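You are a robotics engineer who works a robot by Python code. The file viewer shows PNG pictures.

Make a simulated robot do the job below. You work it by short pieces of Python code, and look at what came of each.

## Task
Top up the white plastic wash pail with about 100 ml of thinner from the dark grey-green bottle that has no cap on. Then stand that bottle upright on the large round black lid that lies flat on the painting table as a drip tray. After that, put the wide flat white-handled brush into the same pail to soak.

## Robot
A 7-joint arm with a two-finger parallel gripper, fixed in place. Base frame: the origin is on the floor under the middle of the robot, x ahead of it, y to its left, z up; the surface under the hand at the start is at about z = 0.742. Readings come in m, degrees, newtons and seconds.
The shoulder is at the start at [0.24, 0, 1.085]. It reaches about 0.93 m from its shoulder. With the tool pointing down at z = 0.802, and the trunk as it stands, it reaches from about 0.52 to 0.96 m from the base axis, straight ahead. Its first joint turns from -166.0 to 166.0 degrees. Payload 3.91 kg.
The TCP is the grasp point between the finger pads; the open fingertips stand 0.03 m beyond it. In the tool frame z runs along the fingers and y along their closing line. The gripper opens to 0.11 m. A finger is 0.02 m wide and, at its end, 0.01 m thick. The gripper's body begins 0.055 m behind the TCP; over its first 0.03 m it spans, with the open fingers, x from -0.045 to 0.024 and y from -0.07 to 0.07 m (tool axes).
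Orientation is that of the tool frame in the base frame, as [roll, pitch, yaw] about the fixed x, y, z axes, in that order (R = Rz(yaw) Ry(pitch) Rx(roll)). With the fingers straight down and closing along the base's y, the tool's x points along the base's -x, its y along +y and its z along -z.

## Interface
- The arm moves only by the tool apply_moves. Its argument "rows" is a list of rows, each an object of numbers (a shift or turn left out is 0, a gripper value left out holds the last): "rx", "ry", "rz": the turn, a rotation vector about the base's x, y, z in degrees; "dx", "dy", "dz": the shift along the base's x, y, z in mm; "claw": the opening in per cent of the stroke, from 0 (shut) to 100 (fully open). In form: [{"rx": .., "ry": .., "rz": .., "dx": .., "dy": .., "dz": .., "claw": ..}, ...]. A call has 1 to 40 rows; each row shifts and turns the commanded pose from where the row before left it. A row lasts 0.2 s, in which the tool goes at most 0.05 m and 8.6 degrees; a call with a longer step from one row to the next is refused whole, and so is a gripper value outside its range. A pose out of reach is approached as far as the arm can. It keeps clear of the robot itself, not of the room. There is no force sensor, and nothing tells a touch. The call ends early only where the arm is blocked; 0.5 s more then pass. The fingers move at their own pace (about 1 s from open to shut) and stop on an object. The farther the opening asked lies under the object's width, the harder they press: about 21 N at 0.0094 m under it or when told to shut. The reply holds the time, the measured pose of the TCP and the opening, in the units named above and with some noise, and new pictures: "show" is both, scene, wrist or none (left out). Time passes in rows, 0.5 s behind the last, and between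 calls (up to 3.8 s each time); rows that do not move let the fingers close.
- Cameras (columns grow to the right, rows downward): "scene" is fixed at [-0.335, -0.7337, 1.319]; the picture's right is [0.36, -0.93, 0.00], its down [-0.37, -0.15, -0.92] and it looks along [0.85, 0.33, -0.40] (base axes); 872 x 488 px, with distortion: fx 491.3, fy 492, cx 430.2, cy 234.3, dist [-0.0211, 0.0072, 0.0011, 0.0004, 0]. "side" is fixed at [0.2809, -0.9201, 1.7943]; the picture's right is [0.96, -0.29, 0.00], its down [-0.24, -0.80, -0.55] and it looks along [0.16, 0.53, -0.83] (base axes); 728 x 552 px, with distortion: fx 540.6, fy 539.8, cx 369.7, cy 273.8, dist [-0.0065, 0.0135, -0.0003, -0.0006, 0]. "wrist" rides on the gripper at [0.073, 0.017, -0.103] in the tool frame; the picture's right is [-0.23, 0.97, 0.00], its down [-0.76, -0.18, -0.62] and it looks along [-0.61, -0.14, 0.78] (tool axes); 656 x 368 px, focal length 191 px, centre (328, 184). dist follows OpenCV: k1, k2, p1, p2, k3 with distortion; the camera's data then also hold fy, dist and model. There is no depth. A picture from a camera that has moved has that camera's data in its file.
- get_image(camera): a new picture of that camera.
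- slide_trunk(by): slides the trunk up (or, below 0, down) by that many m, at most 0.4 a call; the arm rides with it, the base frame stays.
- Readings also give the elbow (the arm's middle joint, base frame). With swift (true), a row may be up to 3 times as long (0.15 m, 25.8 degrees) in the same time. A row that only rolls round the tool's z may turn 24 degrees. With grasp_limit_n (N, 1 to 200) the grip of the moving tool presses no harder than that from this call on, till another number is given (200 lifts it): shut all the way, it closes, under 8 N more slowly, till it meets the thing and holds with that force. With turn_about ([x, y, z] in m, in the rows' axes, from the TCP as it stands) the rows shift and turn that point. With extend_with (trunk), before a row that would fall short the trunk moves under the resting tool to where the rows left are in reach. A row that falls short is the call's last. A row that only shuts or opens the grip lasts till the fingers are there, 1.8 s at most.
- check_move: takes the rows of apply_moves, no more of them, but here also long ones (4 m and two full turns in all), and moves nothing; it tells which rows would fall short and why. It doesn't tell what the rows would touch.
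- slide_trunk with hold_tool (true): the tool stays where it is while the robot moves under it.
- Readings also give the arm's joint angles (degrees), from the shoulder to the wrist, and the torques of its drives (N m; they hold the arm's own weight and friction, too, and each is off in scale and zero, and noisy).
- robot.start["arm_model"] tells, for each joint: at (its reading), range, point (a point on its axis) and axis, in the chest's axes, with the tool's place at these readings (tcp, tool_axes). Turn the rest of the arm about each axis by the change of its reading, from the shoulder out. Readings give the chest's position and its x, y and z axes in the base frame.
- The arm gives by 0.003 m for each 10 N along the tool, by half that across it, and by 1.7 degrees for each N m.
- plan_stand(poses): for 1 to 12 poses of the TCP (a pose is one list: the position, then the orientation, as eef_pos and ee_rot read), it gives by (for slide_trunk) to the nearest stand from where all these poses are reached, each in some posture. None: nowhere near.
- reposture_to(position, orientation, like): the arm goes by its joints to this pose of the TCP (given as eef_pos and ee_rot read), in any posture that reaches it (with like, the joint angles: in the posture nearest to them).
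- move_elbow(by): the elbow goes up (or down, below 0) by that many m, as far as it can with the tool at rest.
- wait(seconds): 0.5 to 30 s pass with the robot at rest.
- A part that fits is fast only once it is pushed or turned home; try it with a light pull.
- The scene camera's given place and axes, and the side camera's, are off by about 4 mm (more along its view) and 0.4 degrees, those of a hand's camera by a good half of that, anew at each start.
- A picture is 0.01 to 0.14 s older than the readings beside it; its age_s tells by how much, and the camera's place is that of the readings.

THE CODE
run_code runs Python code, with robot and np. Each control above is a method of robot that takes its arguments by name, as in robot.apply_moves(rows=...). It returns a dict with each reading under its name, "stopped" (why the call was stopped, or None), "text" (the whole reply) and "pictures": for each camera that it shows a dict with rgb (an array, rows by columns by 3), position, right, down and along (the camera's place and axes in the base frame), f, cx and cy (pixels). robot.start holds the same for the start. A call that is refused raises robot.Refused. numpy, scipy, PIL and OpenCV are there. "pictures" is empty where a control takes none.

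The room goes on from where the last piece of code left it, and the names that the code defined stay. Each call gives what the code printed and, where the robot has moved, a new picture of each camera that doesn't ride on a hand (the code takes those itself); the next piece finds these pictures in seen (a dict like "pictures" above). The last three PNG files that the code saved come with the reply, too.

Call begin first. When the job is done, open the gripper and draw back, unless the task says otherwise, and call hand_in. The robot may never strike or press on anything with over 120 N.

Request:
begin()

```text
The code runs in /workdir/runs/start0.
time: 0.0
eef_pos: [0.5068, 0.0283, 1.2542]
ee_rot: [179.9, -0.1, -179.9]
width: 0.1099
joint angles: [65.1, 118.8, -41.6, 112.1, -40.1, 115.2, -108.1]
joint torques: [0.06, 7.32, 6.18, -5.24, 0.09, 0.01, -0.17]
elbow: [0.3879, -0.264, 1.2825]
trunk travel left (down, up): [-0.6, 0.082]
chest position: [0.1393, -0.0006, 1.0851]
chest axes: [[1.0, 0.0002, 0.0], [-0.0002, 1.0, 0.0], [0.0, 0.0, 1.0]]
at 0 s; pictures: scene, side
```

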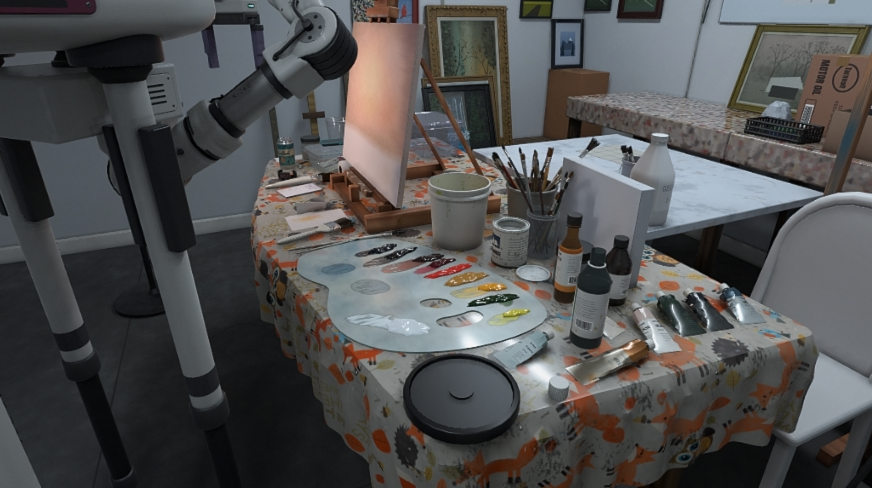

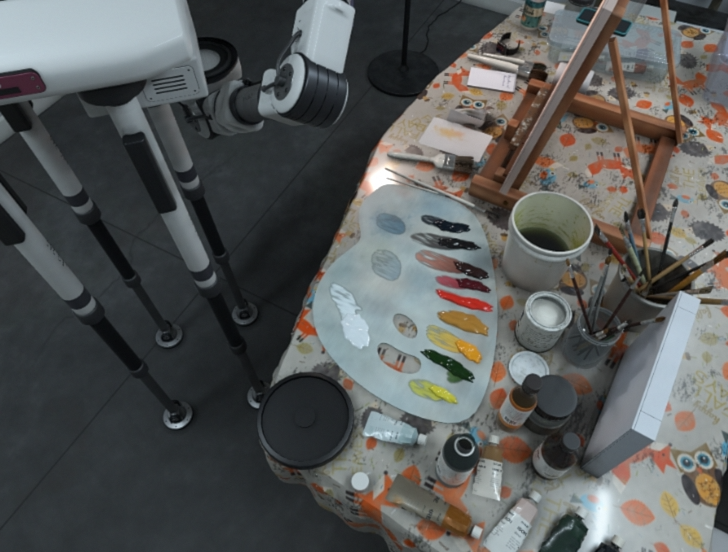

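```python
from PIL import Image
import cv2, json
print({k:v for k,v in robot.start.items() if k not in('pictures',)})
for k,p in robot.start['pictures'].items():
    print(k,{a:b for a,b in p.items() if a!='rgb'})
w=robot.get_image(camera='wrist')
print(w.keys()); print(w['text'])
p=w['pictures']['wrist']
print({a:b for a,b in p.items() if a!='rgb'})
Image.fromarray(p['rgb']).resize((1312,736),Image.LANCZOS).save('w0.png')
def crop(p,box,s,name):
    im=Image.fromarray(p['rgb']).crop(box); im=im.resize((int(im.width*s),int(im.height*s)),Image.LANCZOS); im.save(name)
S0=robot.start['pictures']['scene']; D0=robot.start['pictures']['side']
crop(S0,(380,140,780,460),3,'a.png')
crop(D0,(340,0,728,300),3,'b.png')
```

```text
{'stopped': None, 'text': 'time: 0.0\neef_pos: [0.5068, 0.0283, 1.2542]\nee_rot: [179.9, -0.1, -179.9]\nwidth: 0.1099\njoint angles: [65.1, 118.8, -41.6, 112.1, -40.1, 115.2, -108.1]\njoint torques: [0.06, 7.32, 6.18, -5.24, 0.09, 0.01, -0.17]\nelbow: [0.3879, -0.264, 1.2825]\ntrunk travel left (down, up): [-0.6, 0.082]\nchest position: [0.1393, -0.0006, 1.0851]\nchest axes: [[1.0, 0.0002, 0.0], [-0.0002, 1.0, 0.0], [0.0, 0.0, 1.0]]', 'time': 0.0, 'eef_pos': [0.5068, 0.0283, 1.2542], 'ee_rot': [179.9, -0.1, -179.9], 'width': 0.1099, 'joint angles': [65.1, 118.8, -41.6, 112.1, -40.1, 115.2, -108.1], 'joint torques': [0.06, 7.32, 6.18, -5.24, 0.09, 0.01, -0.17], 'elbow': [0.3879, -0.264, 1.2825], 'trunk travel left (down, up)': [-0.6, 0.082], 'chest position': [0.1393, -0.0006, 1.0851], 'chest axes': [[1.0, 0.0002, 0.0], [-0.0002, 1.0, 0.0], [0.0, 0.0, 1.0]], 'arm_model': {'at': [65.13, 118.8, -41.65, 112.08, -40.08, 115.16, -108.07], 'range': [[-164.0, 164.0], [-66.0, 124.0], [-147.0, 147.0], [2.0, 147.0], [-164.0, 164.0], [-115.0, 115.0], [-172.0, 172.0]],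 'point': [[0.1, 0.0, 0.1], [0.1, 0.0, 0.0], [0.1398, -0.0859, 0.052], [0.2486, -0.2648, 0.1965], [0.2989, -0.1837, 0.27], [0.3674, 0.027, 0.3742], [0.3675, 0.027, 0.3042]], 'axis': [[0.0, 0.0, -1.0], [-0.9073, -0.4206, 0.0], [0.3686, -0.7951, 0.4817], [-0.8126, -0.0238, 0.5824], [0.2799, 0.8605, 0.4257], [-0.9509, 0.3095, -0.0003], [0.0004, 0.0005, -1.0]], 'slides': [False, False, False, False, False, False, False], 'tcp': [0.3675, 0.0271, 0.1692], 'tool_axes': [[-1.0, -0.0007, -0.0004], [-0.0007, 1.0, 0.0005], [0.0004, 0.0005, -1.0]]}}
scene {'position': array([-0.335 , -0.7337,  1.319 ]), 'right': array([ 0.3634, -0.9317,  0.    ]), 'down': array([-0.3745, -0.1461, -0.9157]), 'along': array([ 0.8531,  0.3327, -0.4019]), 'f': 491.3, 'cx': 430.2, 'cy': 234.3, 'fy': 492.0, 'dist': array([-0.0211,  0.0072,  0.0011,  0.0004,  0.    ]), 'model': 'radial', 'age_s': 0.055}
wrist {'position': array([0.435 , 0.0426, 1.3573]), 'right': array([0.2269, 0.9739, 0.0017]), 'down': array([ 0.7612, -0.1783,  0.6236]), 'along': array([ 0.6076, -0.1402, -0.7818]), 'f': 190.9, 'cx': 328.0, 'cy': 184.0, 'age_s': 0.048}
side {'position': array([ 0.2809, -0.9201,  1.7943]), 'right': array([ 0.9566, -0.2913,  0.    ]), 'down': array([-0.2429, -0.7976, -0.5521]), 'along': array([ 0.1608,  0.5282, -0.8338]), 'f': 540.6, 'cx': 369.7, 'cy': 273.8, 'fy': 539.8, 'dist': array([-0.0065,  0.0135, -0.0003, -0.0006,  0.    ]), 'model': 'radial', 'age_s': 0.043}
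dict_keys(['stopped', 'text', 'taken', 'pictures'])
taken
{'position': array([0.435 , 0.0426, 1.3573]), 'right': array([0.2269, 0.9739, 0.0017]), 'down': array([ 0.7612, -0.1783,  0.6236]), 'along': array([ 0.6076, -0.1402, -0.7818]), 'f': 190.9, 'cx': 328.0, 'cy': 184.0, 'age_s': 0.048}
at 0 s; pictures: w0.png, a.png, b.png
```

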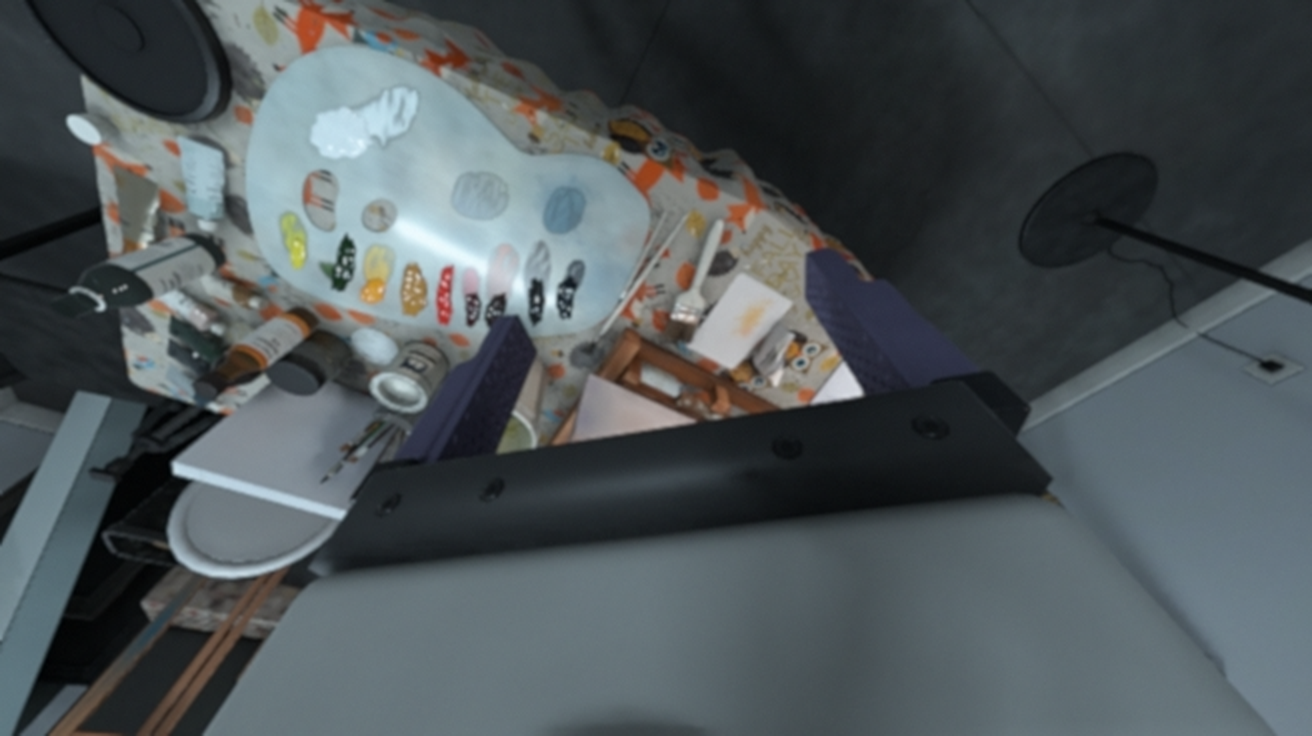

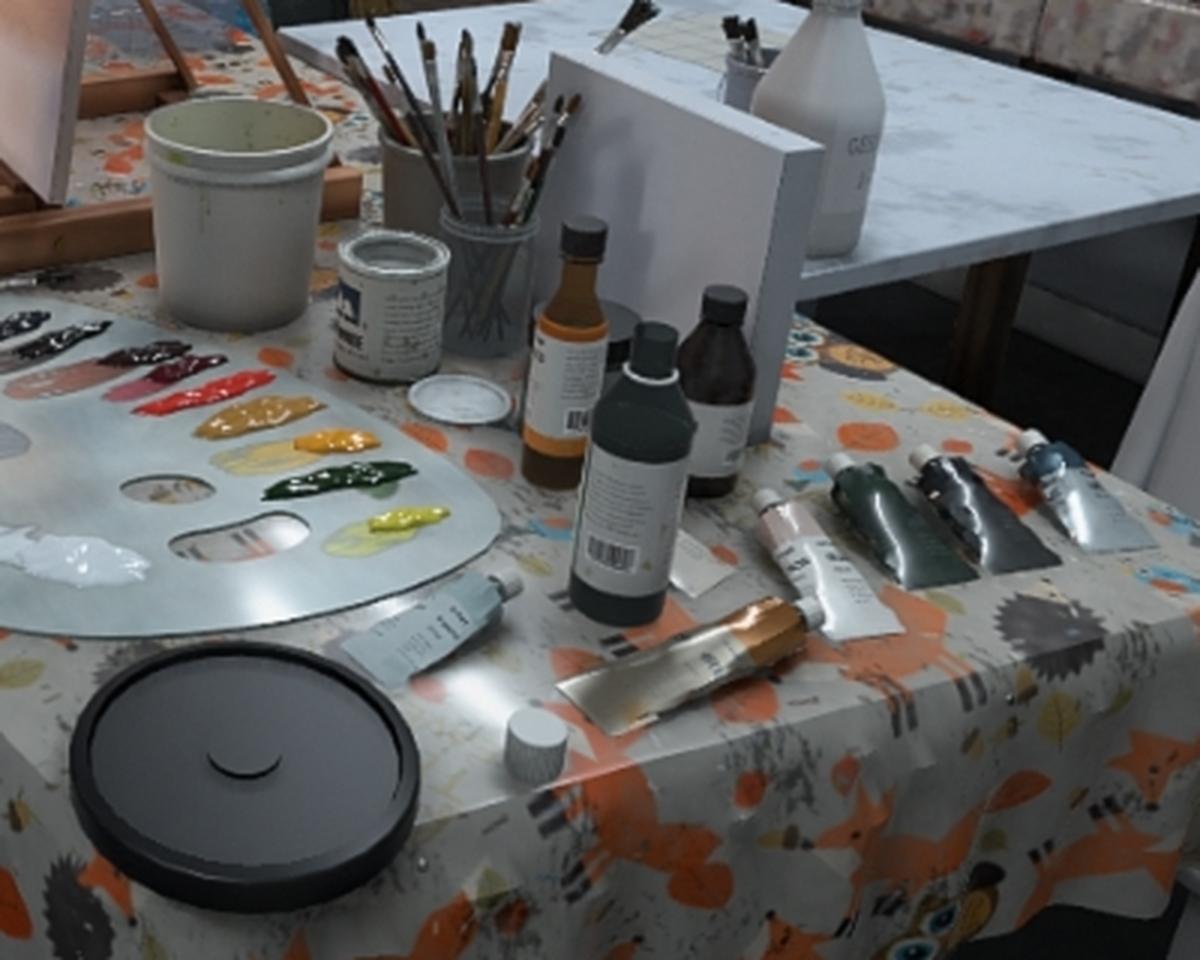

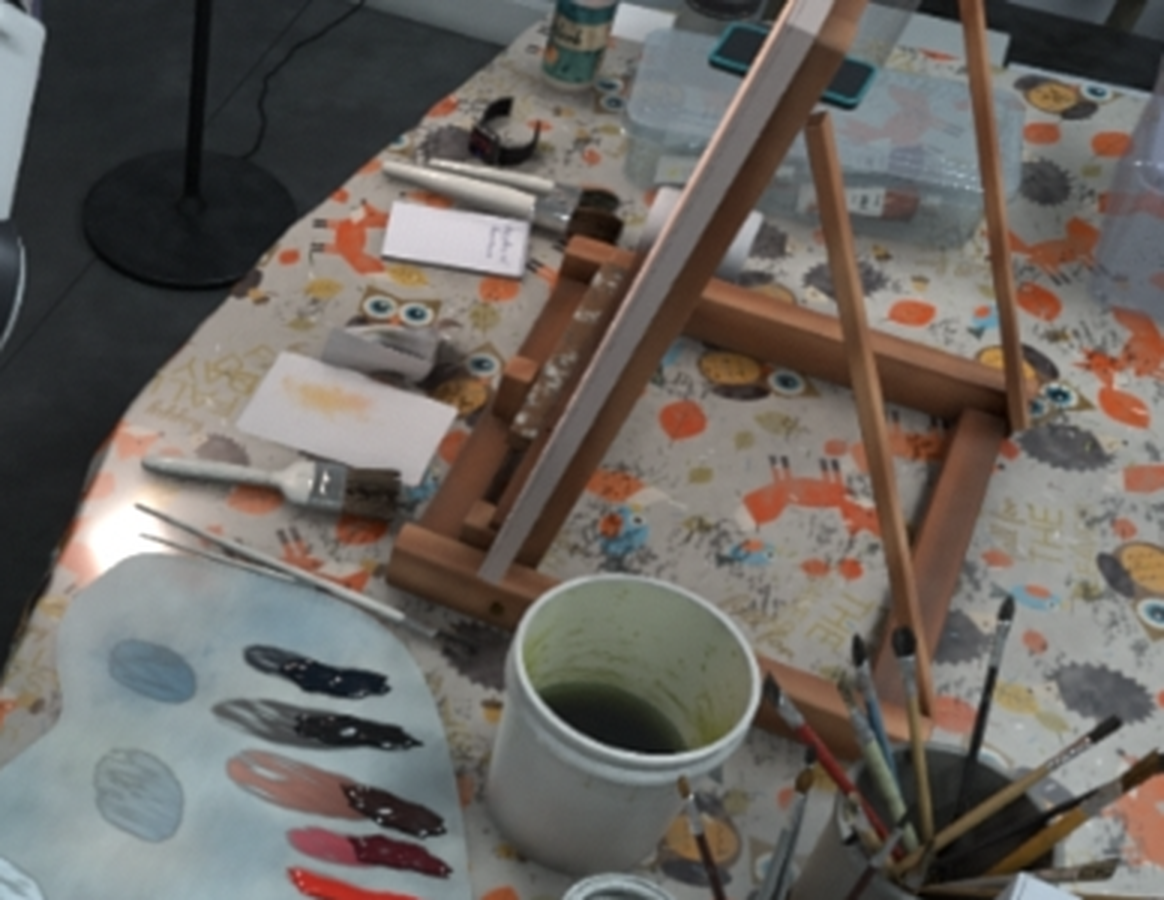

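```python
from scipy.spatial.transform import Rotation as Rot
from scipy.optimize import least_squares
np.set_printoptions(precision=4,suppress=True,linewidth=160)
def K(p): return np.array([[p['f'],0,p['cx']],[0,p.get('fy',p['f']),p['cy']],[0,0,1.]])
def Rc(p): return np.array([p['right'],p['down'],p['along']],float)
def ray(p,uv):
    d=np.array(p.get('dist',np.zeros(5)),float)
    n=cv2.undistortPoints(np.array([[uv]],float),K(p),d)[0,0]
    v=Rc(p).T@np.array([n[0],n[1],1.]); return np.array(p['position'],float),v/np.linalg.norm(v)
def proj(p,X):
    X=np.atleast_2d(np.array(X,float)); c=(X-p['position'])@Rc(p).T
    d=np.array(p.get('dist',np.zeros(5)),float)
    return cv2.projectPoints(c,np.zeros(3),np.zeros(3),K(p),d)[0][:,0]
def onz(p,uv,z):
    o,v=ray(p,uv); return o+v*(z-o[2])/v[2]
def tri(*obs):
    A=np.zeros((3,3));b=np.zeros(3)
    for p,uv in obs:
        o,v=ray(p,uv);M=np.eye(3)-np.outer(v,v);A+=M;b+=M@o
    X=np.linalg.solve(A,b)
    return X,[ (proj(p,X)[0]-uv).round(1) for p,uv in obs]
from PIL import ImageDraw
def zoom(p,box,s,name,pts=None,gain=1.0,grid=20,gamma=1.0,col=(255,0,0)):
    a=p['rgb'].astype(float)/255; a=np.clip(a*gain,0,1)**gamma
    im=Image.fromarray((a*255).astype(np.uint8)).crop(box); im=im.resize((int(im.width*s),int(im.height*s)),Image.BICUBIC)
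    d=ImageDraw.Draw(im)
    if grid:
        for u in range((box[0]//grid+1)*grid,box[2],grid):
            x=(u+.5-box[0])*s; d.line([x,0,x,8],fill=(255,255,0)); d.text((x+2,8),str(u),fill=(255,255,0))
        for v in range((box[1]//grid+1)*grid,box[3],grid):
            y=(v+.5-box[1])*s; d.line([0,y,8,y],fill=(255,255,0)); d.text((10,y-4),str(v),fill=(255,255,0))
    if pts is not None:
        for u,v in proj(p,pts):
            x=(u+.5-box[0])*s;y=(v+.5-box[1])*s; d.ellipse([x-1,y-1,x+1,y+1],fill=col)
    if name: im.save(name)
    return im
def circ(c,r,n=48):
    t=np.linspace(0,2*np.pi,n,endpoint=False); return np.array(c)+np.c_[r*np.cos(t),r*np.sin(t),0*t]
W0=p
zoom(S0,(540,200,660,360),6,'a.png',gamma=0.7)
zoom(D0,(420,360,600,510),6,'b.png',gamma=0.7)
zoom(D0,(480,170,620,310),6,'c.png',gamma=0.8)
```

```text
at 0 s; pictures: a.png, b.png, c.png
```

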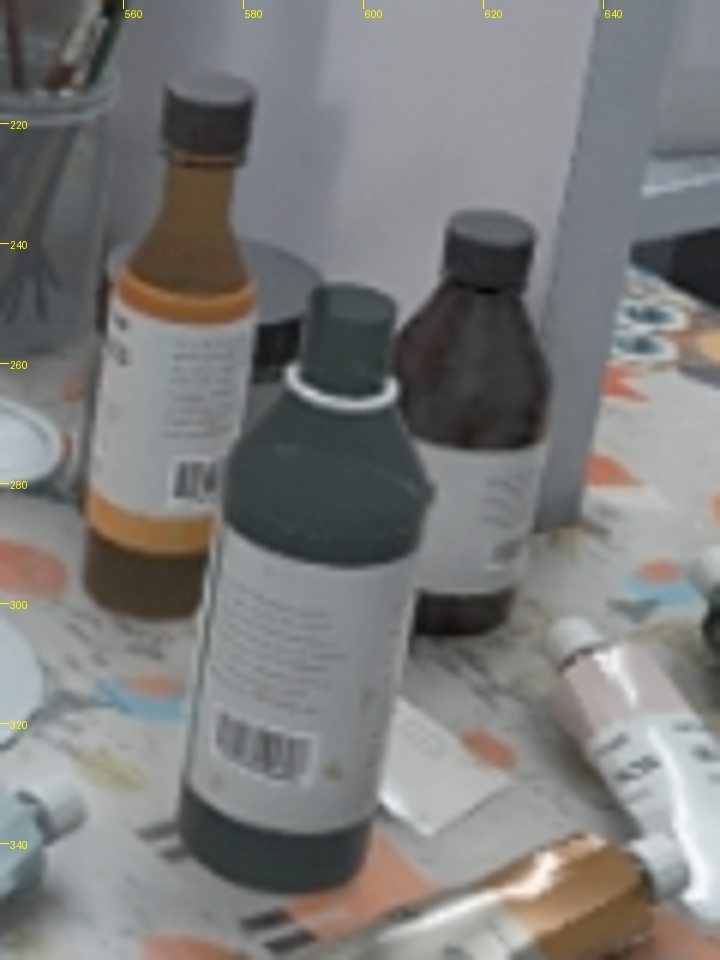

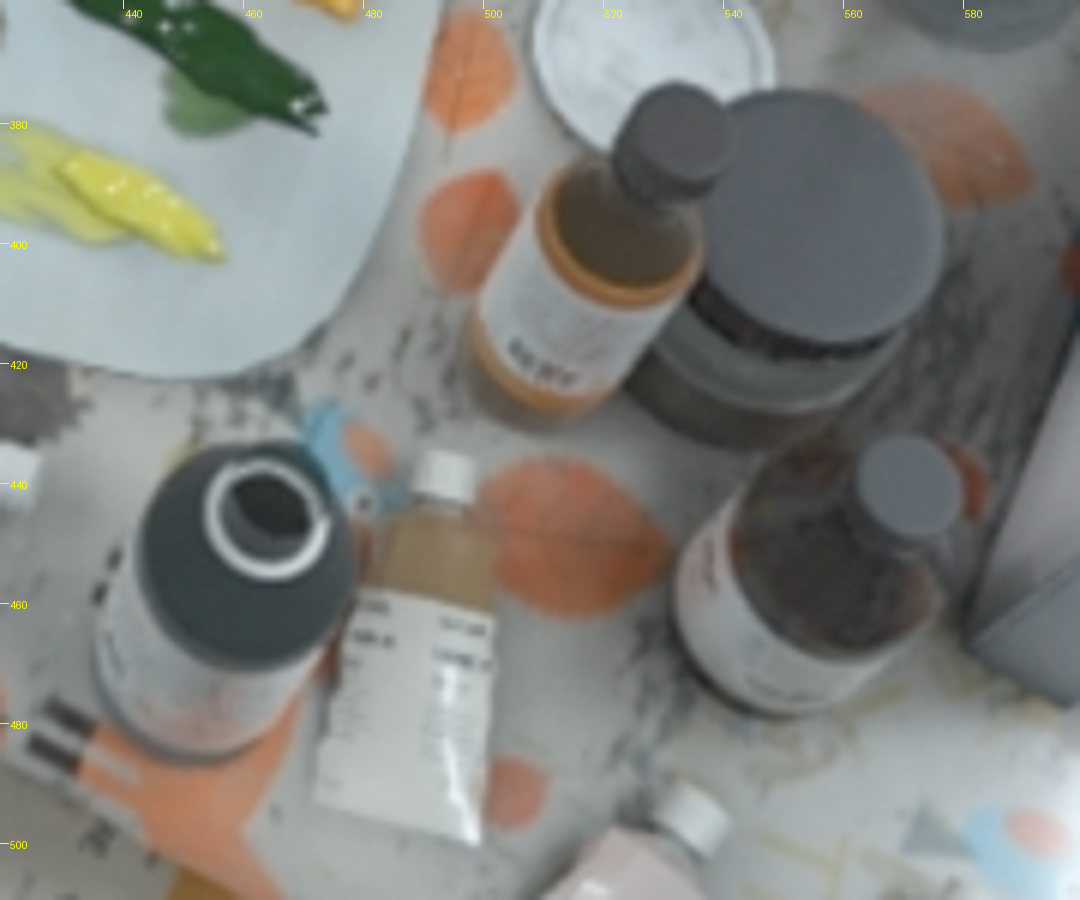

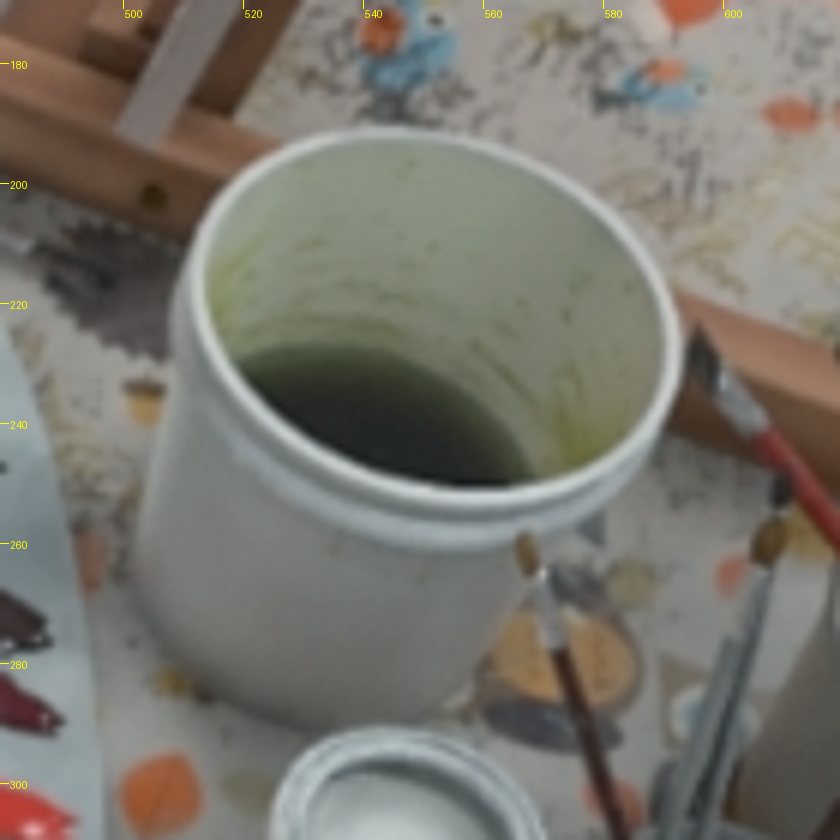

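```python
print('mouth',tri((S0,(598,249.8)),(D0,(465,443.5))))
print('ring',tri((S0,(596.3,263)),(D0,(464,446))))
print('pail rim',tri((S0,(460,181.5)),(D0,(552,222))))
print('lid',tri((S0,(461.5,393)),(D0,(306,418))))
print('cap',tri((S0,(558.5,382.5)),(D0,(360,481))))
print('brush end',tri((S0,(277,242)),(D0,(388,155)),(W0,(360,110))))
print('orange cap',tri((S0,(574.3,214)),(D0,(532.7,382))))
print('brown cap',tri((S0,(621.3,238)),(D0,(571.5,440.5))))
print('can',tri((S0,(511,224)),(D0,(548,309))))
zoom(S0,(240,130,520,270),4,'a.png',gamma=0.8)
zoom(S0,(390,340,590,460),5,'b.png',gamma=0.6)
zoom(D0,(240,350,400,500),6,'c.png',gamma=0.6)
```

```text
mouth (array([ 0.4938, -0.7281,  0.9486]), [array([1.4, 0.5]), array([-0.4, -1.6])])
ring (array([ 0.4973, -0.727 ,  0.9217]), [array([0.5, 0.2]), array([-0.2, -0.5])])
pail rim (array([ 0.8435, -0.3581,  0.9281]), [array([ 0.1, -0. ]), array([-0.1, -0.1])])
lid (array([ 0.2633, -0.5544,  0.7666]), [array([-0.1, -0.1]), array([0. , 0.1])])
cap (array([ 0.3299, -0.6989,  0.7788]), [array([0.5, 0.2]), array([-0.1, -0.5])])
brush end (array([0.6404, 0.0934, 0.7611]), [array([0. , 1.5]), array([-0.2, -1.9]), array([-0.9,  0.6])])
orange cap (array([ 0.6369, -0.6701,  0.9559]), [array([0.6, 0.2]), array([-0.3, -0.8])])
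brown cap (array([ 0.6744, -0.7665,  0.9031]), [array([0.3, 0.1]), array([-0.1, -0.4])])
can (array([ 0.7771, -0.5122,  0.8572]), [array([-0.4, -0.3]), array([0.2, 0.6])])
at 0 s; pictures: a.png, b.png, c.png
```

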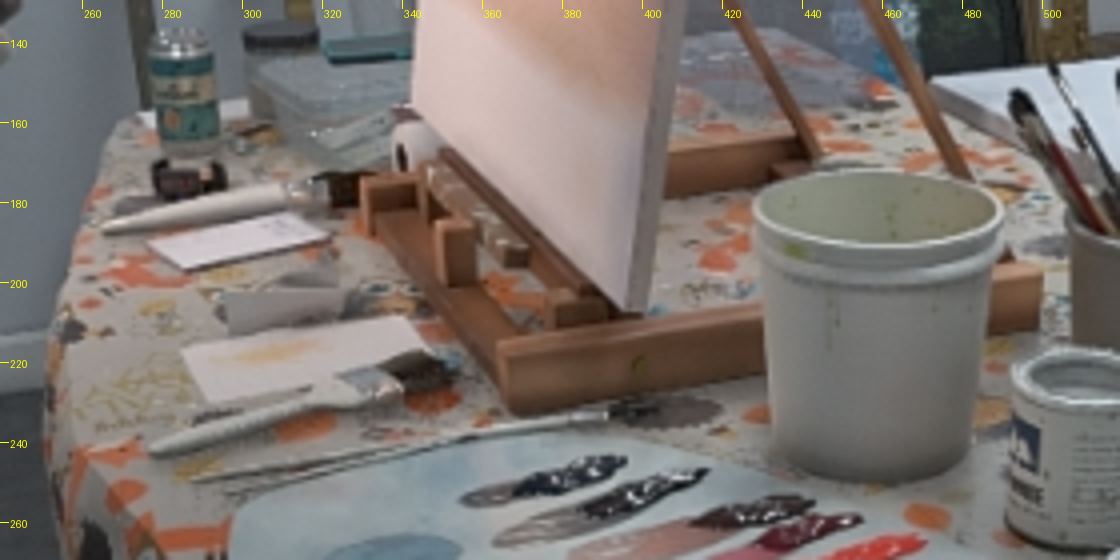

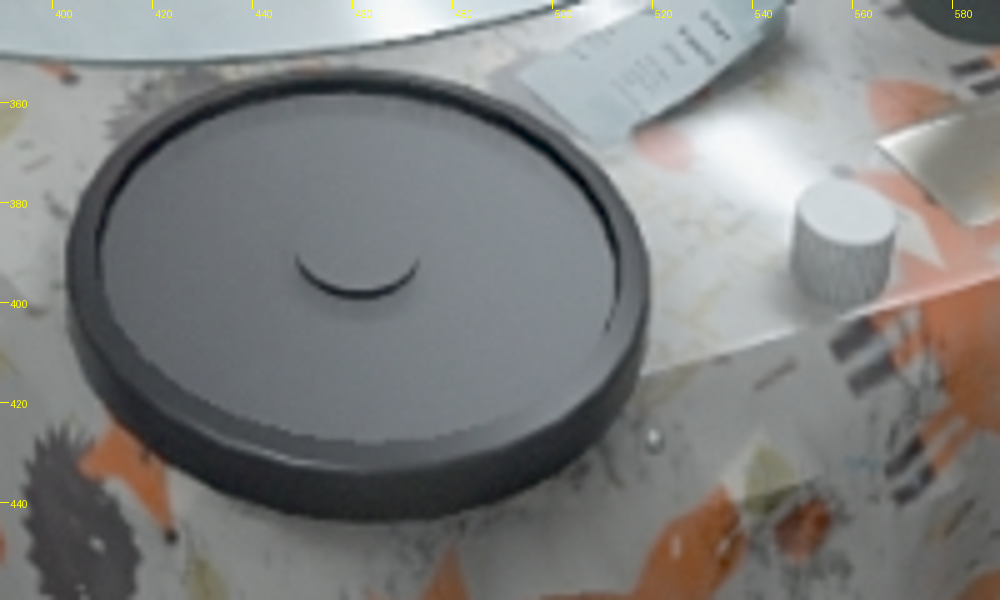

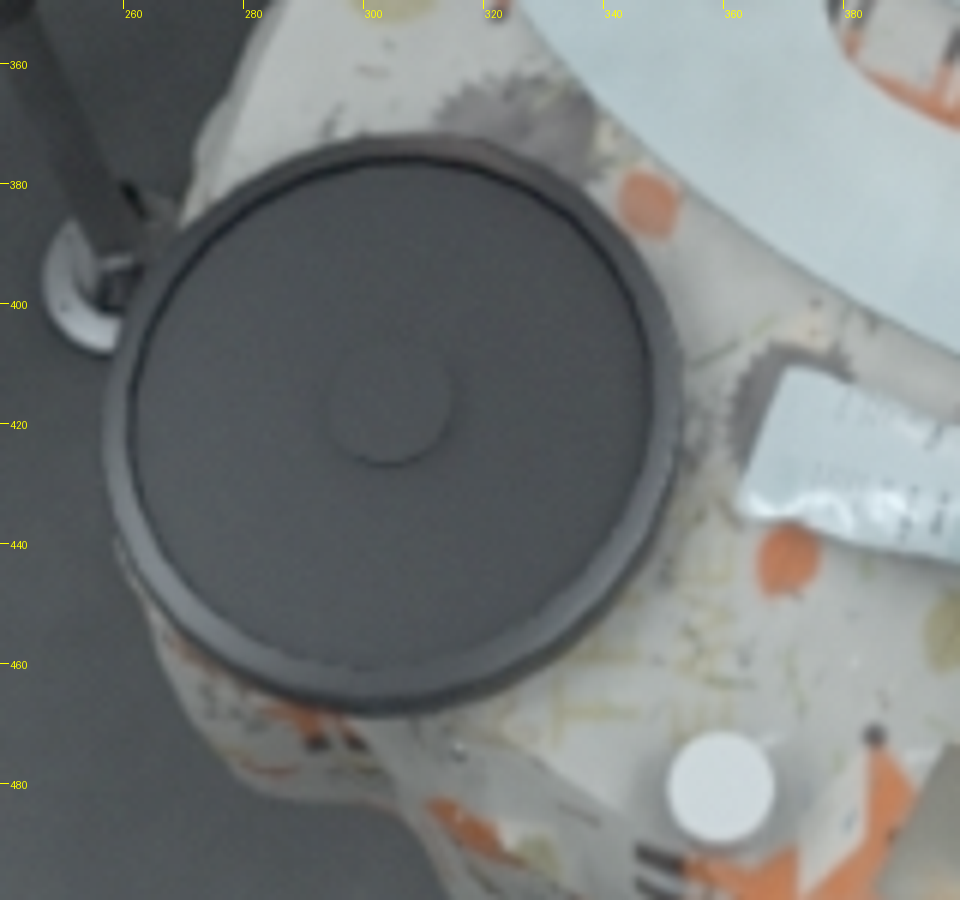

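```python
import time
def avg(cam,n=8):
    ps=[robot.get_image(camera=cam)['pictures'][cam] for i in range(n)]
    q=dict(ps[-1]); q['f32']=np.mean([p['rgb'].astype(np.float32) for p in ps],0); q['rgb']=q['f32'].round().astype(np.uint8)
    q['sd']=np.std([p['rgb'].astype(np.float32) for p in ps],0).mean()
    for k in('position','right','down','along'): q[k]=np.mean([p[k] for p in ps],0)
    return q
t=time.time();DA=avg('side',12);SA=avg('scene',8);print(time.time()-t,DA['sd'],SA['sd'])
AM=robot.start['arm_model']
def fk(q,chest=(0.1393,-0.0006,1.0851),full=False):
    R=np.eye(3);t=np.zeros(3);pts=[]
    for i in range(7):
        a=np.array(AM['axis'][i]);a=a/np.linalg.norm(a);p=np.array(AM['point'][i])
        pts.append(R@p+t+chest)
        Ri=Rot.from_rotvec(a*np.radians(q[i]-AM['at'][i])).as_matrix()
        t=R@(p-Ri@p)+t;R=R@Ri
    P=R@np.array(AM['tcp'])+t+chest; Rt=R@np.array(AM['tool_axes']).T
    return (P,Rt,np.array(pts)) if full else (P,Rt)
print(fk(AM['at'],full=True))
# orthorectified views at two heights
def ortho(p,x0,x1,y0,y1,z,res=0.001):
    xs=np.arange(x1,x0,-res);ys=np.arange(y1,y0,-res)
    X,Y=np.meshgrid(xs,ys,indexing='ij');P=np.c_[X.ravel(),Y.ravel(),np.full(X.size,z)]
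    c=(P-p['position'])@Rc(p).T; x=c[:,0]/c[:,2];y=c[:,1]/c[:,2]
    d=np.array(p.get('dist',np.zeros(5)),float);r2=x*x+y*y;k=1+d[0]*r2+d[1]*r2*r2
    xd=x*k+2*d[2]*x*y+d[3]*(r2+2*x*x);yd=y*k+d[2]*(r2+2*y*y)+2*d[3]*x*y
    u=p['f']*xd+p['cx'];v=p.get('fy',p['f'])*yd+p['cy'];u[c[:,2]<0]=-10
    return cv2.remap(p['rgb'],u.reshape(X.shape).astype(np.float32),v.reshape(X.shape).astype(np.float32),cv2.INTER_CUBIC)
def ncc(a,b):
    a=a.astype(float);b=b.astype(float)
    a=a-cv2.GaussianBlur(a,(0,0),12);b=b-cv2.GaussianBlur(b,(0,0),12)
    return (a*b).sum()/np.sqrt((a*a).sum()*(b*b).sum())
for box in[(0.42,0.62,-0.58,-0.25),(0.62,0.72,0.1,0.3),(0.35,0.45,-0.8,-0.6)]:
    zs=np.arange(0.73,0.77,0.002);sc=[ncc(ortho(DA,*box,z),ortho(SA,*box,z)) for z in zs]
    print(box,zs[np.argmax(sc)],max(sc))
Image.fromarray(ortho(DA,0.1,1.2,-0.95,0.55,0.748,0.00125)).save('a.png')
```

```text
21.337008953094482 0.7364372 0.6903943
(array([0.5068, 0.0265, 1.2543]), array([[-1.    , -0.0007,  0.0004],
       [-0.0007,  1.    ,  0.0005],
       [-0.0004,  0.0005, -1.    ]]), array([[ 0.2393, -0.0006,  1.1851],
       [ 0.2393, -0.0006,  1.0851],
       [ 0.2791, -0.0865,  1.1371],
       [ 0.3879, -0.2654,  1.2816],
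       [ 0.4382, -0.1843,  1.3551],
       [ 0.5067,  0.0264,  1.4593],
       [ 0.5068,  0.0264,  1.3893]]))
(0.42, 0.62, -0.58, -0.25) 0.762 0.7144596421210088
(0.62, 0.72, 0.1, 0.3) 0.76 0.4018370527281403
(0.35, 0.45, -0.8, -0.6) 0.758 0.43746554076473315
at 0 s; pictures: a.png
```

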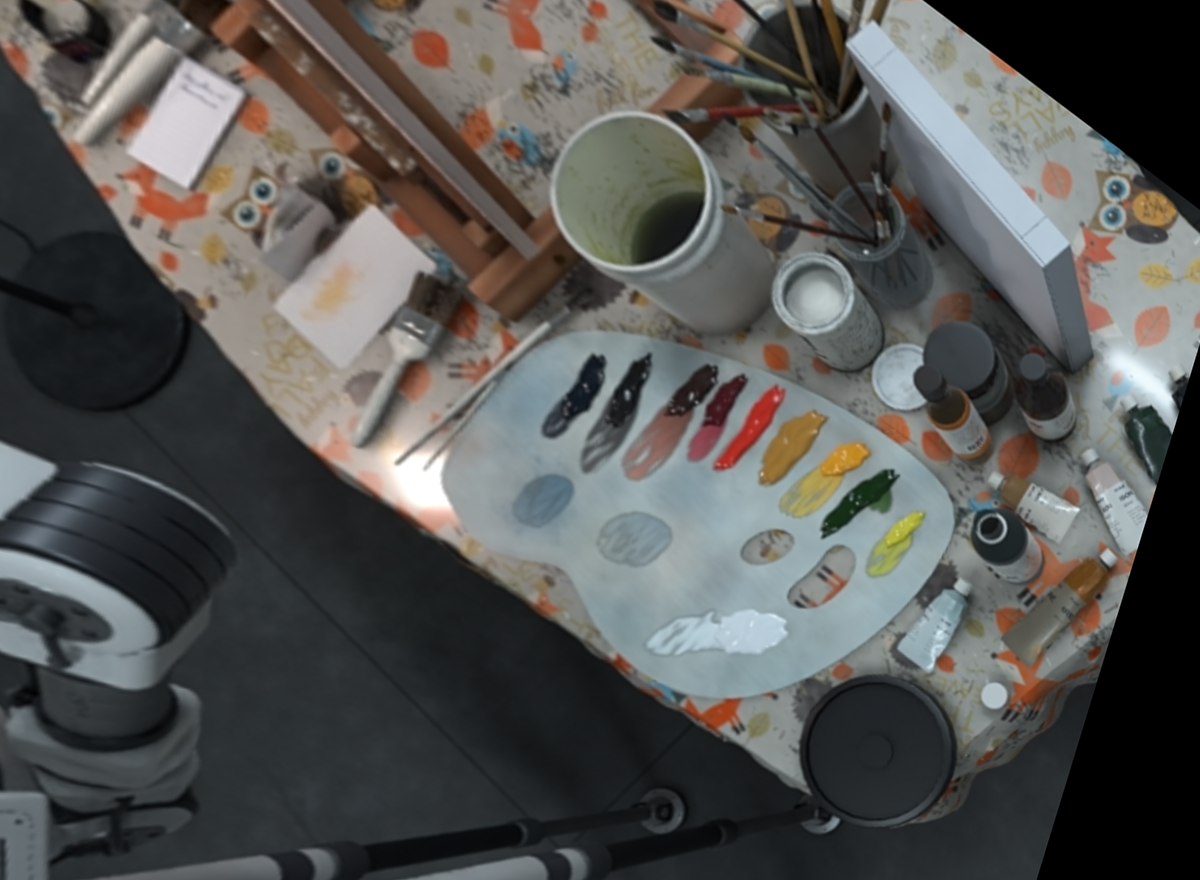

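```python
print('canvas BR',tri((S0,(397,207)),(D0,(500,191))))
print('canvas TR',tri((S0,(417,25)),(W0,(295,188))))
print('white canvas near top',tri((S0,(648,189)),(D0,(643,435))))
print('white canvas far top',tri((S0,(567,158)),(D0,(690,296))))
print('red brush tip',tri((S0,(494,154)),(D0,(596,226))))
print('brush tip2',tri((S0,(503,146)),(D0,(626,214))))
print('brush bristle end',tri((S0,(350,221)),(D0,(473,166))))
for uv in[(354,23),(343,157)]: print(ray(S0,uv))
zoom(SA,(470,130,600,260),7,'a.png',gamma=0.8)
zoom(DA,(550,190,728,380),5,'b.png',gamma=0.8)
zoom(SA,(300,0,500,230),4,'c.png',gamma=0.8)
```

```text
canvas BR (array([ 0.828 , -0.1803,  0.8385]), [array([-0.1, -0.1]), array([0. , 0.2])])
canvas TR (array([ 0.6604, -0.1724,  1.2188]), [array([-60.1,  44. ]), array([-76.8,  81.6])])
white canvas near top (array([ 0.74  , -0.805 ,  0.9939]), [array([0.7, 0.2]), array([-0.4, -0.9])])
white canvas far top (array([ 0.959 , -0.6138,  0.9867]), [array([0.8, 0.3]), array([-0.5, -1.2])])
red brush tip (array([ 0.8691, -0.4391,  1.003 ]), [array([0.1, 0. ]), array([-0.1, -0.2])])
brush tip2 (array([ 0.9278, -0.443 ,  1.0138]), [array([-1.6, -1.1]), array([0.9, 2.6])])
brush bristle end (array([ 0.8373, -0.0222,  0.7683]), [array([0.4, 0.2]), array([-0.3, -0.5])])
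(array([-0.335 , -0.7337,  1.319 ]), array([ 0.8707,  0.4918, -0.0058]))
(array([-0.335 , -0.7337,  1.319 ]), array([ 0.8245,  0.5073, -0.2508]))
at 0 s; pictures: a.png, b.png, c.png
```

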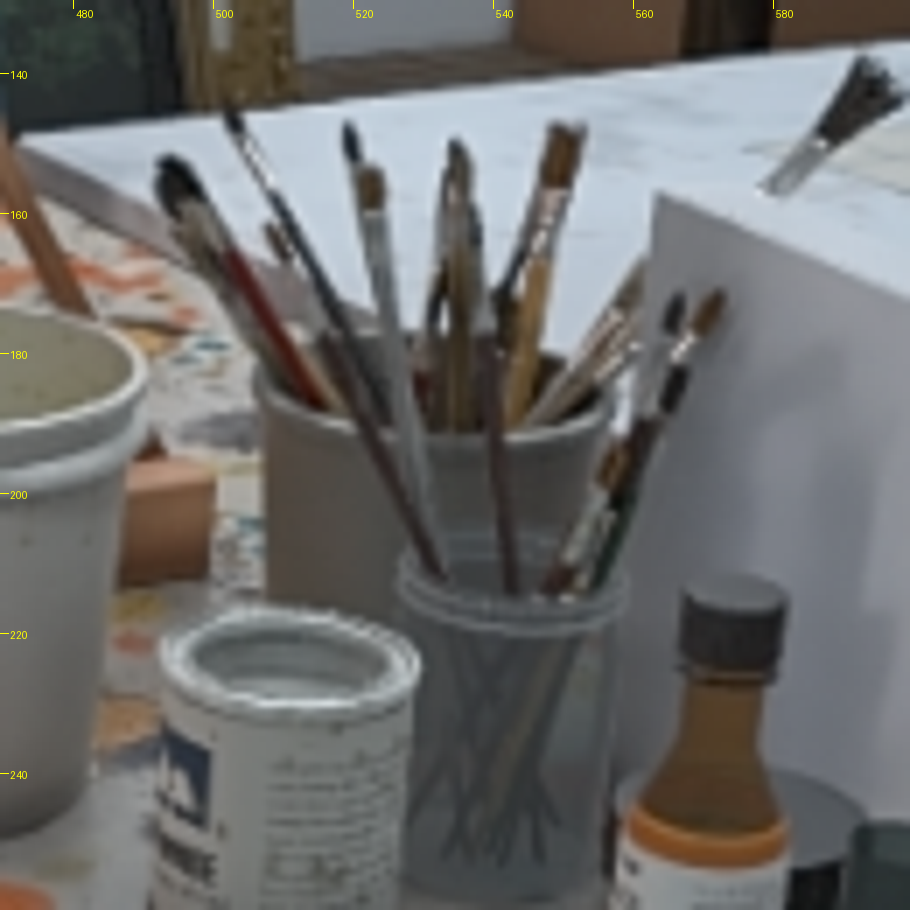

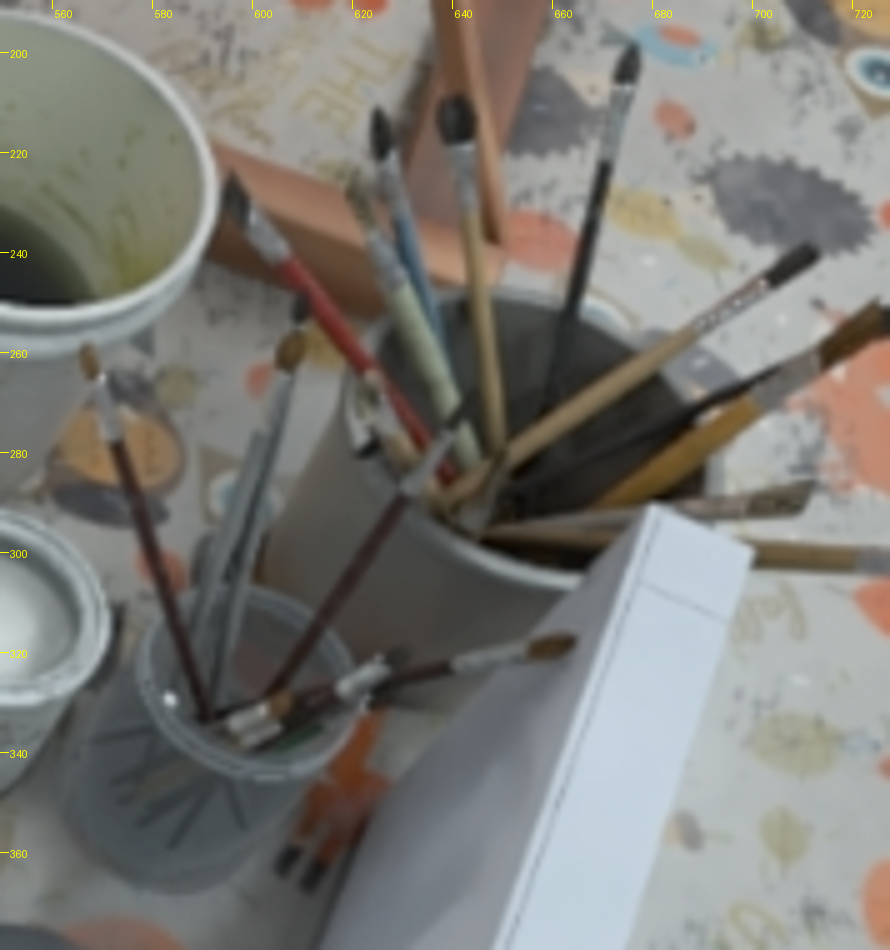

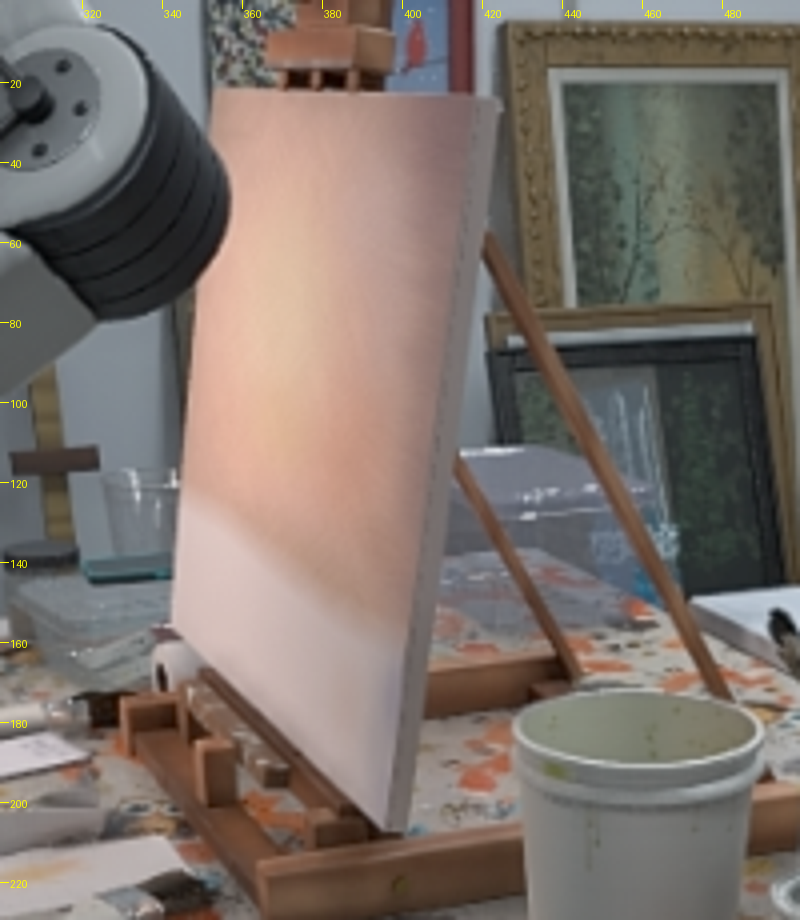

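```python
def edge_pt(pA,uv,pB,l1,l2):
    o,v=ray(pA,uv);o2,a=ray(pB,l1);_,b=ray(pB,l2);n=np.cross(a,b);return o+v*((o2-o)@n)/(v@n)
print('canvas TR',edge_pt(S0,(417,25),D0,(500,191),(604,0)))
print('brush tips',tri((SA,(508,162)),(DA,(567,259))), tri((SA,(522,153)),(DA,(608,257))))
print(tri((S0,(397,207)),(D0,(500,191)),(W0,(295,188))))
lo=np.array([r[0] for r in AM['range']]);hi=np.array([r[1] for r in AM['range']])
CH=np.array([0.1393,-0.0006,1.0851])
def ik(P,R,q0,chest=None,w=0.002):
    chest=CH if chest is None else chest
    def f(q):
        p,r=fk(q,chest);return np.r_[(p-P)*100,Rot.from_matrix(r@R.T).as_rotvec()*30,w*(q-q0)]
    s=least_squares(f,np.clip(q0,lo+1e-3,hi-1e-3),bounds=(lo,hi));return s.x,np.linalg.norm(s.fun[:6])
def Rtool(z,x):
    z=np.array(z,float);z/=np.linalg.norm(z);x=np.array(x,float);x=x-z*(x@z);x/=np.linalg.norm(x);return np.c_[x,np.cross(z,x),z]
def rpy(R): return Rot.from_matrix(R).as_euler('xyz',degrees=True)
def Rof(e): return Rot.from_euler('xyz',e,degrees=True).as_matrix()
def hz(az,down):
    a,d=np.radians([az,down]);return Rtool([np.cos(a)*np.cos(d),np.sin(a)*np.cos(d),-np.sin(d)],[np.cos(a)*np.sin(d),np.sin(a)*np.sin(d),np.cos(d)])
rng=np.random.default_rng(0)
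def allik(P,R,n=25,chest=None):
    out=[]
    for i in range(n):
        q,e=ik(np.array(P),R,rng.uniform(lo,hi),chest,w=1e-5)
        if e<0.05: out.append(q)
    return out
for nm,P,R in[('grasp',[0.495,-0.728,0.86],hz(-70,10)),('place',[0.263,-0.554,0.875],hz(-100,10)),('pour',[0.77,-0.41,0.98],hz(-40,10)@Rot.from_euler('z',-90,degrees=True).as_matrix())]:
    print(nm)
    for q in allik(P,R,14): print(q.round(0),fk(q,full=True)[2][3])
```

```text
canvas TR [ 0.8827 -0.2235  1.3064]
brush tips (array([ 0.7749, -0.4963,  1.012 ]), [array([-0. , -0.1]), array([-0.,  0.])]) (array([ 0.842 , -0.516 ,  1.0189]), [array([0.4, 0.2]), array([-0.3, -0.5])])
(array([ 0.8348, -0.1738,  0.8322]), [array([-1.2,  0.9]), array([ 1. , -0.6]), array([-0.8,  0.3])])
grasp
[  80.   33.  -14.   79.   -1.  -31. -172.] [ 0.2861 -0.2186  0.8003]
[ -69.  -54.  105.   79.  -11.  -35. -115.] [ 0.1626 -0.2907  0.8831]
[  86.   34.  -22.   79.   -2.  -31. -166.] [ 0.2698 -0.2253  0.8033]
[ 113.   61.  -85.   79.  -13.  -36. -103.] [ 0.1486 -0.307   0.9158]
[ 29.  64.  88.  79.  13. -38.  98.] [ 0.5067 -0.1872  0.9286]
[ 100.   98. -133.   79.  -10.  -45.  -43.] [ 0.2005 -0.359   1.1143]
[ 36.  45.  59.  79.  11. -34. 132.] [ 0.438  -0.1807  0.8424]
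[ 54.  34.  25.  79.   6. -32. 161.] [ 0.3606 -0.1943  0.8048]
place
[  1.  24.  91. 124. 164.  41. -10.] [ 0.3826 -0.0396  0.7553]
[   4.   10.   82.  124.  -22.  -46. -172.] [ 0.3069 -0.0407  0.7321]
[ 41.   3.  40. 124. 155.  49.  19.] [ 0.2569 -0.0464  0.7268]
[-164.   -5. -113.  124.  -24.  -48. -165.] [ 0.2732 -0.0441  0.7276]
[158.  12. -84. 124. 153.  55.  34.] [ 0.1778 -0.0632  0.7342]
[ 63.   2.  18. 124. 155.  49.  20.] [ 0.2508 -0.0473  0.7266]
[   4.   10.   82.  124.  -22.  -46. -172.] [ 0.3069 -0.0407  0.7321]
[-60.  -3. 140. 124. 154.  50.  23.] [ 0.2374 -0.0496  0.7268]
[  3.  37.  97. 124.  -8. -38. 150.] [ 0.448  -0.0475  0.7935]
[  1.  24.  91. 124. 164.  41. -10.] [ 0.3826 -0.0396  0.7553]
[-164.   -5. -113.  124.  156.   48.   15.] [ 0.2732 -0.0441  0.7276]
pour
[-18.  63.  81. 109.  -4. -53.  30.] [0.5577 0.0656 0.9268]
[ -9.  43.  60. 109.  -4. -54.  57.] [0.498  0.0089 0.8325]
[ -4. 120. 128. 109.   2. -51. -46.] [ 0.5641 -0.0047  1.2443]
[ 63.  31. -33. 109.  -3. -57. 109.] [ 0.3505 -0.1791  0.7908]
[ -4.  38.  52. 109.  -4. -55.  64.] [ 0.4791 -0.0121  0.8146]
[ 92.  69. -85. 109.   0. -58. 160.] [ 0.2631 -0.3378  0.9564]
[-18.  86.  98. 109.  -2. -51.   1.] [0.591  0.0784 1.0557]
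[ 77.  38. -52. 109.  -2. -58. 121.] [ 0.3188 -0.2278  0.8152]
at 0 s; pictures: none, as the robot has not moved
```

```python
ST=dict(robot.start)
def upd(r):
    global ST,CH
    ST=r; CH=np.array(r['chest position']); return r
def cur(): return np.array(ST['eef_pos']),Rof(ST['ee_rot'])
def show(r=None):
    r=r or ST
    print('t',r['time'],'pos',r['eef_pos'],'rot',r['ee_rot'],'w',r['width'],'stop',r['stopped']);print('  q',r['joint angles'],'tau',r['joint torques'],'elb',r['elbow'],'chest',r['chest position'])
def mkrows(P0,R0,P1,R1,v=0.03,w=6.0,claw=None,ease=True):
    dp=np.array(P1)-P0;rv=Rot.from_matrix(R1@R0.T).as_rotvec(degrees=True)
    n=max(1,int(np.ceil(max(np.linalg.norm(dp)/v,np.linalg.norm(rv)/w))))
    if ease and n>=2:
        wt=np.r_[0.3,0.7,np.ones(n-1),0.7,0.3]
    else: wt=np.ones(n)
    wt=wt/wt.sum();rows=[]
    for a in wt:
        d=dict(dx=dp[0]*a*1e3,dy=dp[1]*a*1e3,dz=dp[2]*a*1e3,rx=rv[0]*a,ry=rv[1]*a,rz=rv[2]*a)
        d={k:float(x) for k,x in d.items()}
        if claw is not None:d['claw']=claw
        rows.append(d)
    return rows
def go(P=None,R=None,v=0.03,w=6.0,claw=None,quiet=False,**kw):
    P0,R0=cur();P=P0 if P is None else np.array(P,float);R=R0 if R is None else R
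    rows=mkrows(P0,R0,P,R,v,w,claw)
    for i in range(0,len(rows),40):
        r=upd(robot.apply_moves(rows=rows[i:i+40],**kw))
        if r['stopped']: print('STOPPED',r['stopped']);break
    p,Rr=cur()
    if not quiet: show();print('  err mm',((p-P)*1e3).round(1),'deg',Rot.from_matrix(Rr@R.T).as_rotvec(degrees=True).round(1))
    return r
def chk(P,R,P0=None,R0=None):
    if P0 is None:P0,R0=cur()
    print(robot.check_move(rows=mkrows(P0,R0,P,R,0.045,8,ease=False)[:40])['text'])
P1=np.array([0.45,-0.58,1.10]);R1=hz(-70,50)
q0=np.array(ST['joint angles'])
for seed in([100,98,-133,79,-10,-45,-43],[100,110,-100,90,-10,30,-80]):
    q1,e=ik(P1,R1,np.array(seed,float));print(q1.round(0),e,fk(q1,full=True)[2][[3,5]])
    for s in np.linspace(0,1,7):
        p,r,pts=fk(q0+(q1-q0)*s,full=True);print('   ',p,r[:,2].round(2),pts[3],pts[5])
chk(P1,R1)
```

```text
[ 123.  109.  -80.  101.   79.  -71. -126.] 0.0018106312046807372 [[ 0.0814 -0.3024  1.2068]
 [ 0.4049 -0.4562  1.257 ]]
    [0.5066 0.0266 1.2544] [ 0. -0. -1.] [ 0.388  -0.2653  1.2816] [0.5064 0.0266 1.4594]
    [0.5261 0.0837 1.2777] [-0.1   0.62 -0.78] [ 0.3456 -0.2925  1.2702] [ 0.5474 -0.0431  1.4373]
    [0.6032 0.0695 1.3599] [ 0.17  0.95 -0.24] [ 0.2978 -0.3126  1.2584] [ 0.5681 -0.1262  1.4101]
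    [ 0.7041 -0.0721  1.4211] [0.68 0.7  0.21] [ 0.2459 -0.3244  1.246 ] [ 0.5648 -0.2162  1.378 ]
    [ 0.7357 -0.3064  1.3874] [ 0.97 -0.    0.22] [ 0.1913 -0.327   1.2333] [ 0.5359 -0.3061  1.3414]
    [ 0.6387 -0.5124  1.2559] [ 0.77 -0.6  -0.22] [ 0.1359 -0.3198  1.2202] [ 0.4817 -0.3884  1.3009]
    [ 0.45 -0.58  1.1 ] [ 0.22 -0.6  -0.77] [ 0.0814 -0.3024  1.2068] [ 0.4049 -0.4562  1.257 ]
[125. 124. -92. 101. -89.  55.  55.] 0.0030507099710398397 [[ 0.0981 -0.2667  1.2853]
 [ 0.405  -0.4561  1.257 ]]
    [0.5066 0.0266 1.2544] [ 0. -0. -1.] [ 0.388  -0.2653  1.2816] [0.5064 0.0266 1.4594]
    [ 0.5725 -0.0215  1.2295] [ 0.09  0.05 -0.99] [ 0.3433 -0.2849  1.2829] [ 0.5532 -0.0316  1.4334]
    [ 0.6244 -0.106   1.2025] [ 0.21  0.02 -0.98] [ 0.2957 -0.2975  1.2839] [ 0.5809 -0.1095  1.4028]
    [ 0.6459 -0.2197  1.1746] [ 0.31 -0.09 -0.95] [ 0.2461 -0.3023  1.2845] [ 0.5827 -0.2002  1.3687]
    [ 0.6254 -0.3485  1.1476] [ 0.35 -0.26 -0.9 ] [ 0.1957 -0.299   1.2848] [ 0.5543 -0.295   1.3322]
    [ 0.5589 -0.4745  1.1225] [ 0.32 -0.44 -0.84] [ 0.1459 -0.2871  1.2851] [ 0.4943 -0.3837  1.2946]
    [ 0.45 -0.58  1.1 ] [ 0.22 -0.6  -0.77] [ 0.0981 -0.2667  1.2853] [ 0.405  -0.4561  1.257 ]
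would fall short: row 1, 2, 3, 4, 5, 6, 7, 8, 9, 10, 11, 12, 13, 14, 15 (row 1: the arm would meet the robot's body; short by 0.017 m and 3.0 degrees; another posture of the arm reaches the last pose; with extend_with the robot looks for a place from which the rows are in reach)
at 0 s; pictures: scene, side
```

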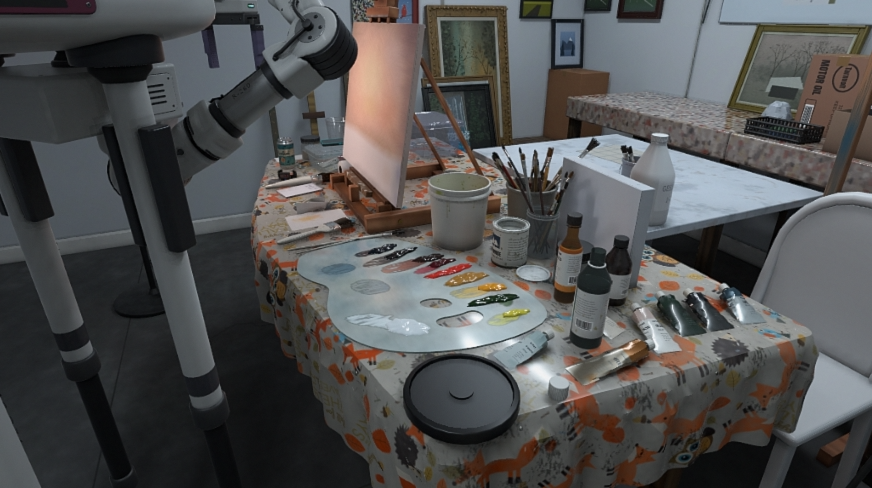

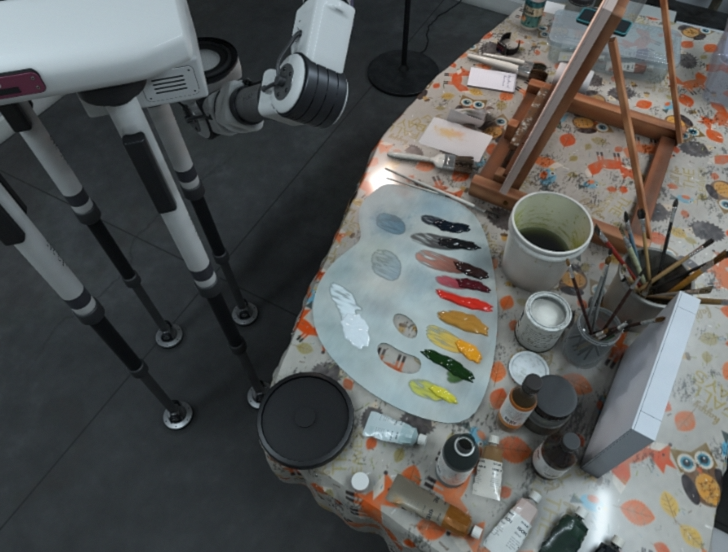

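```python
Rd=Rof([180,0,180])
chk([0.66,0.04,1.15],Rd); chk([0.68,0.04,0.98],Rd,np.array([0.66,0.04,1.15]),Rd)
```

```text
every row is in reach
every row is in reach
at 0 s; pictures: scene, side
```

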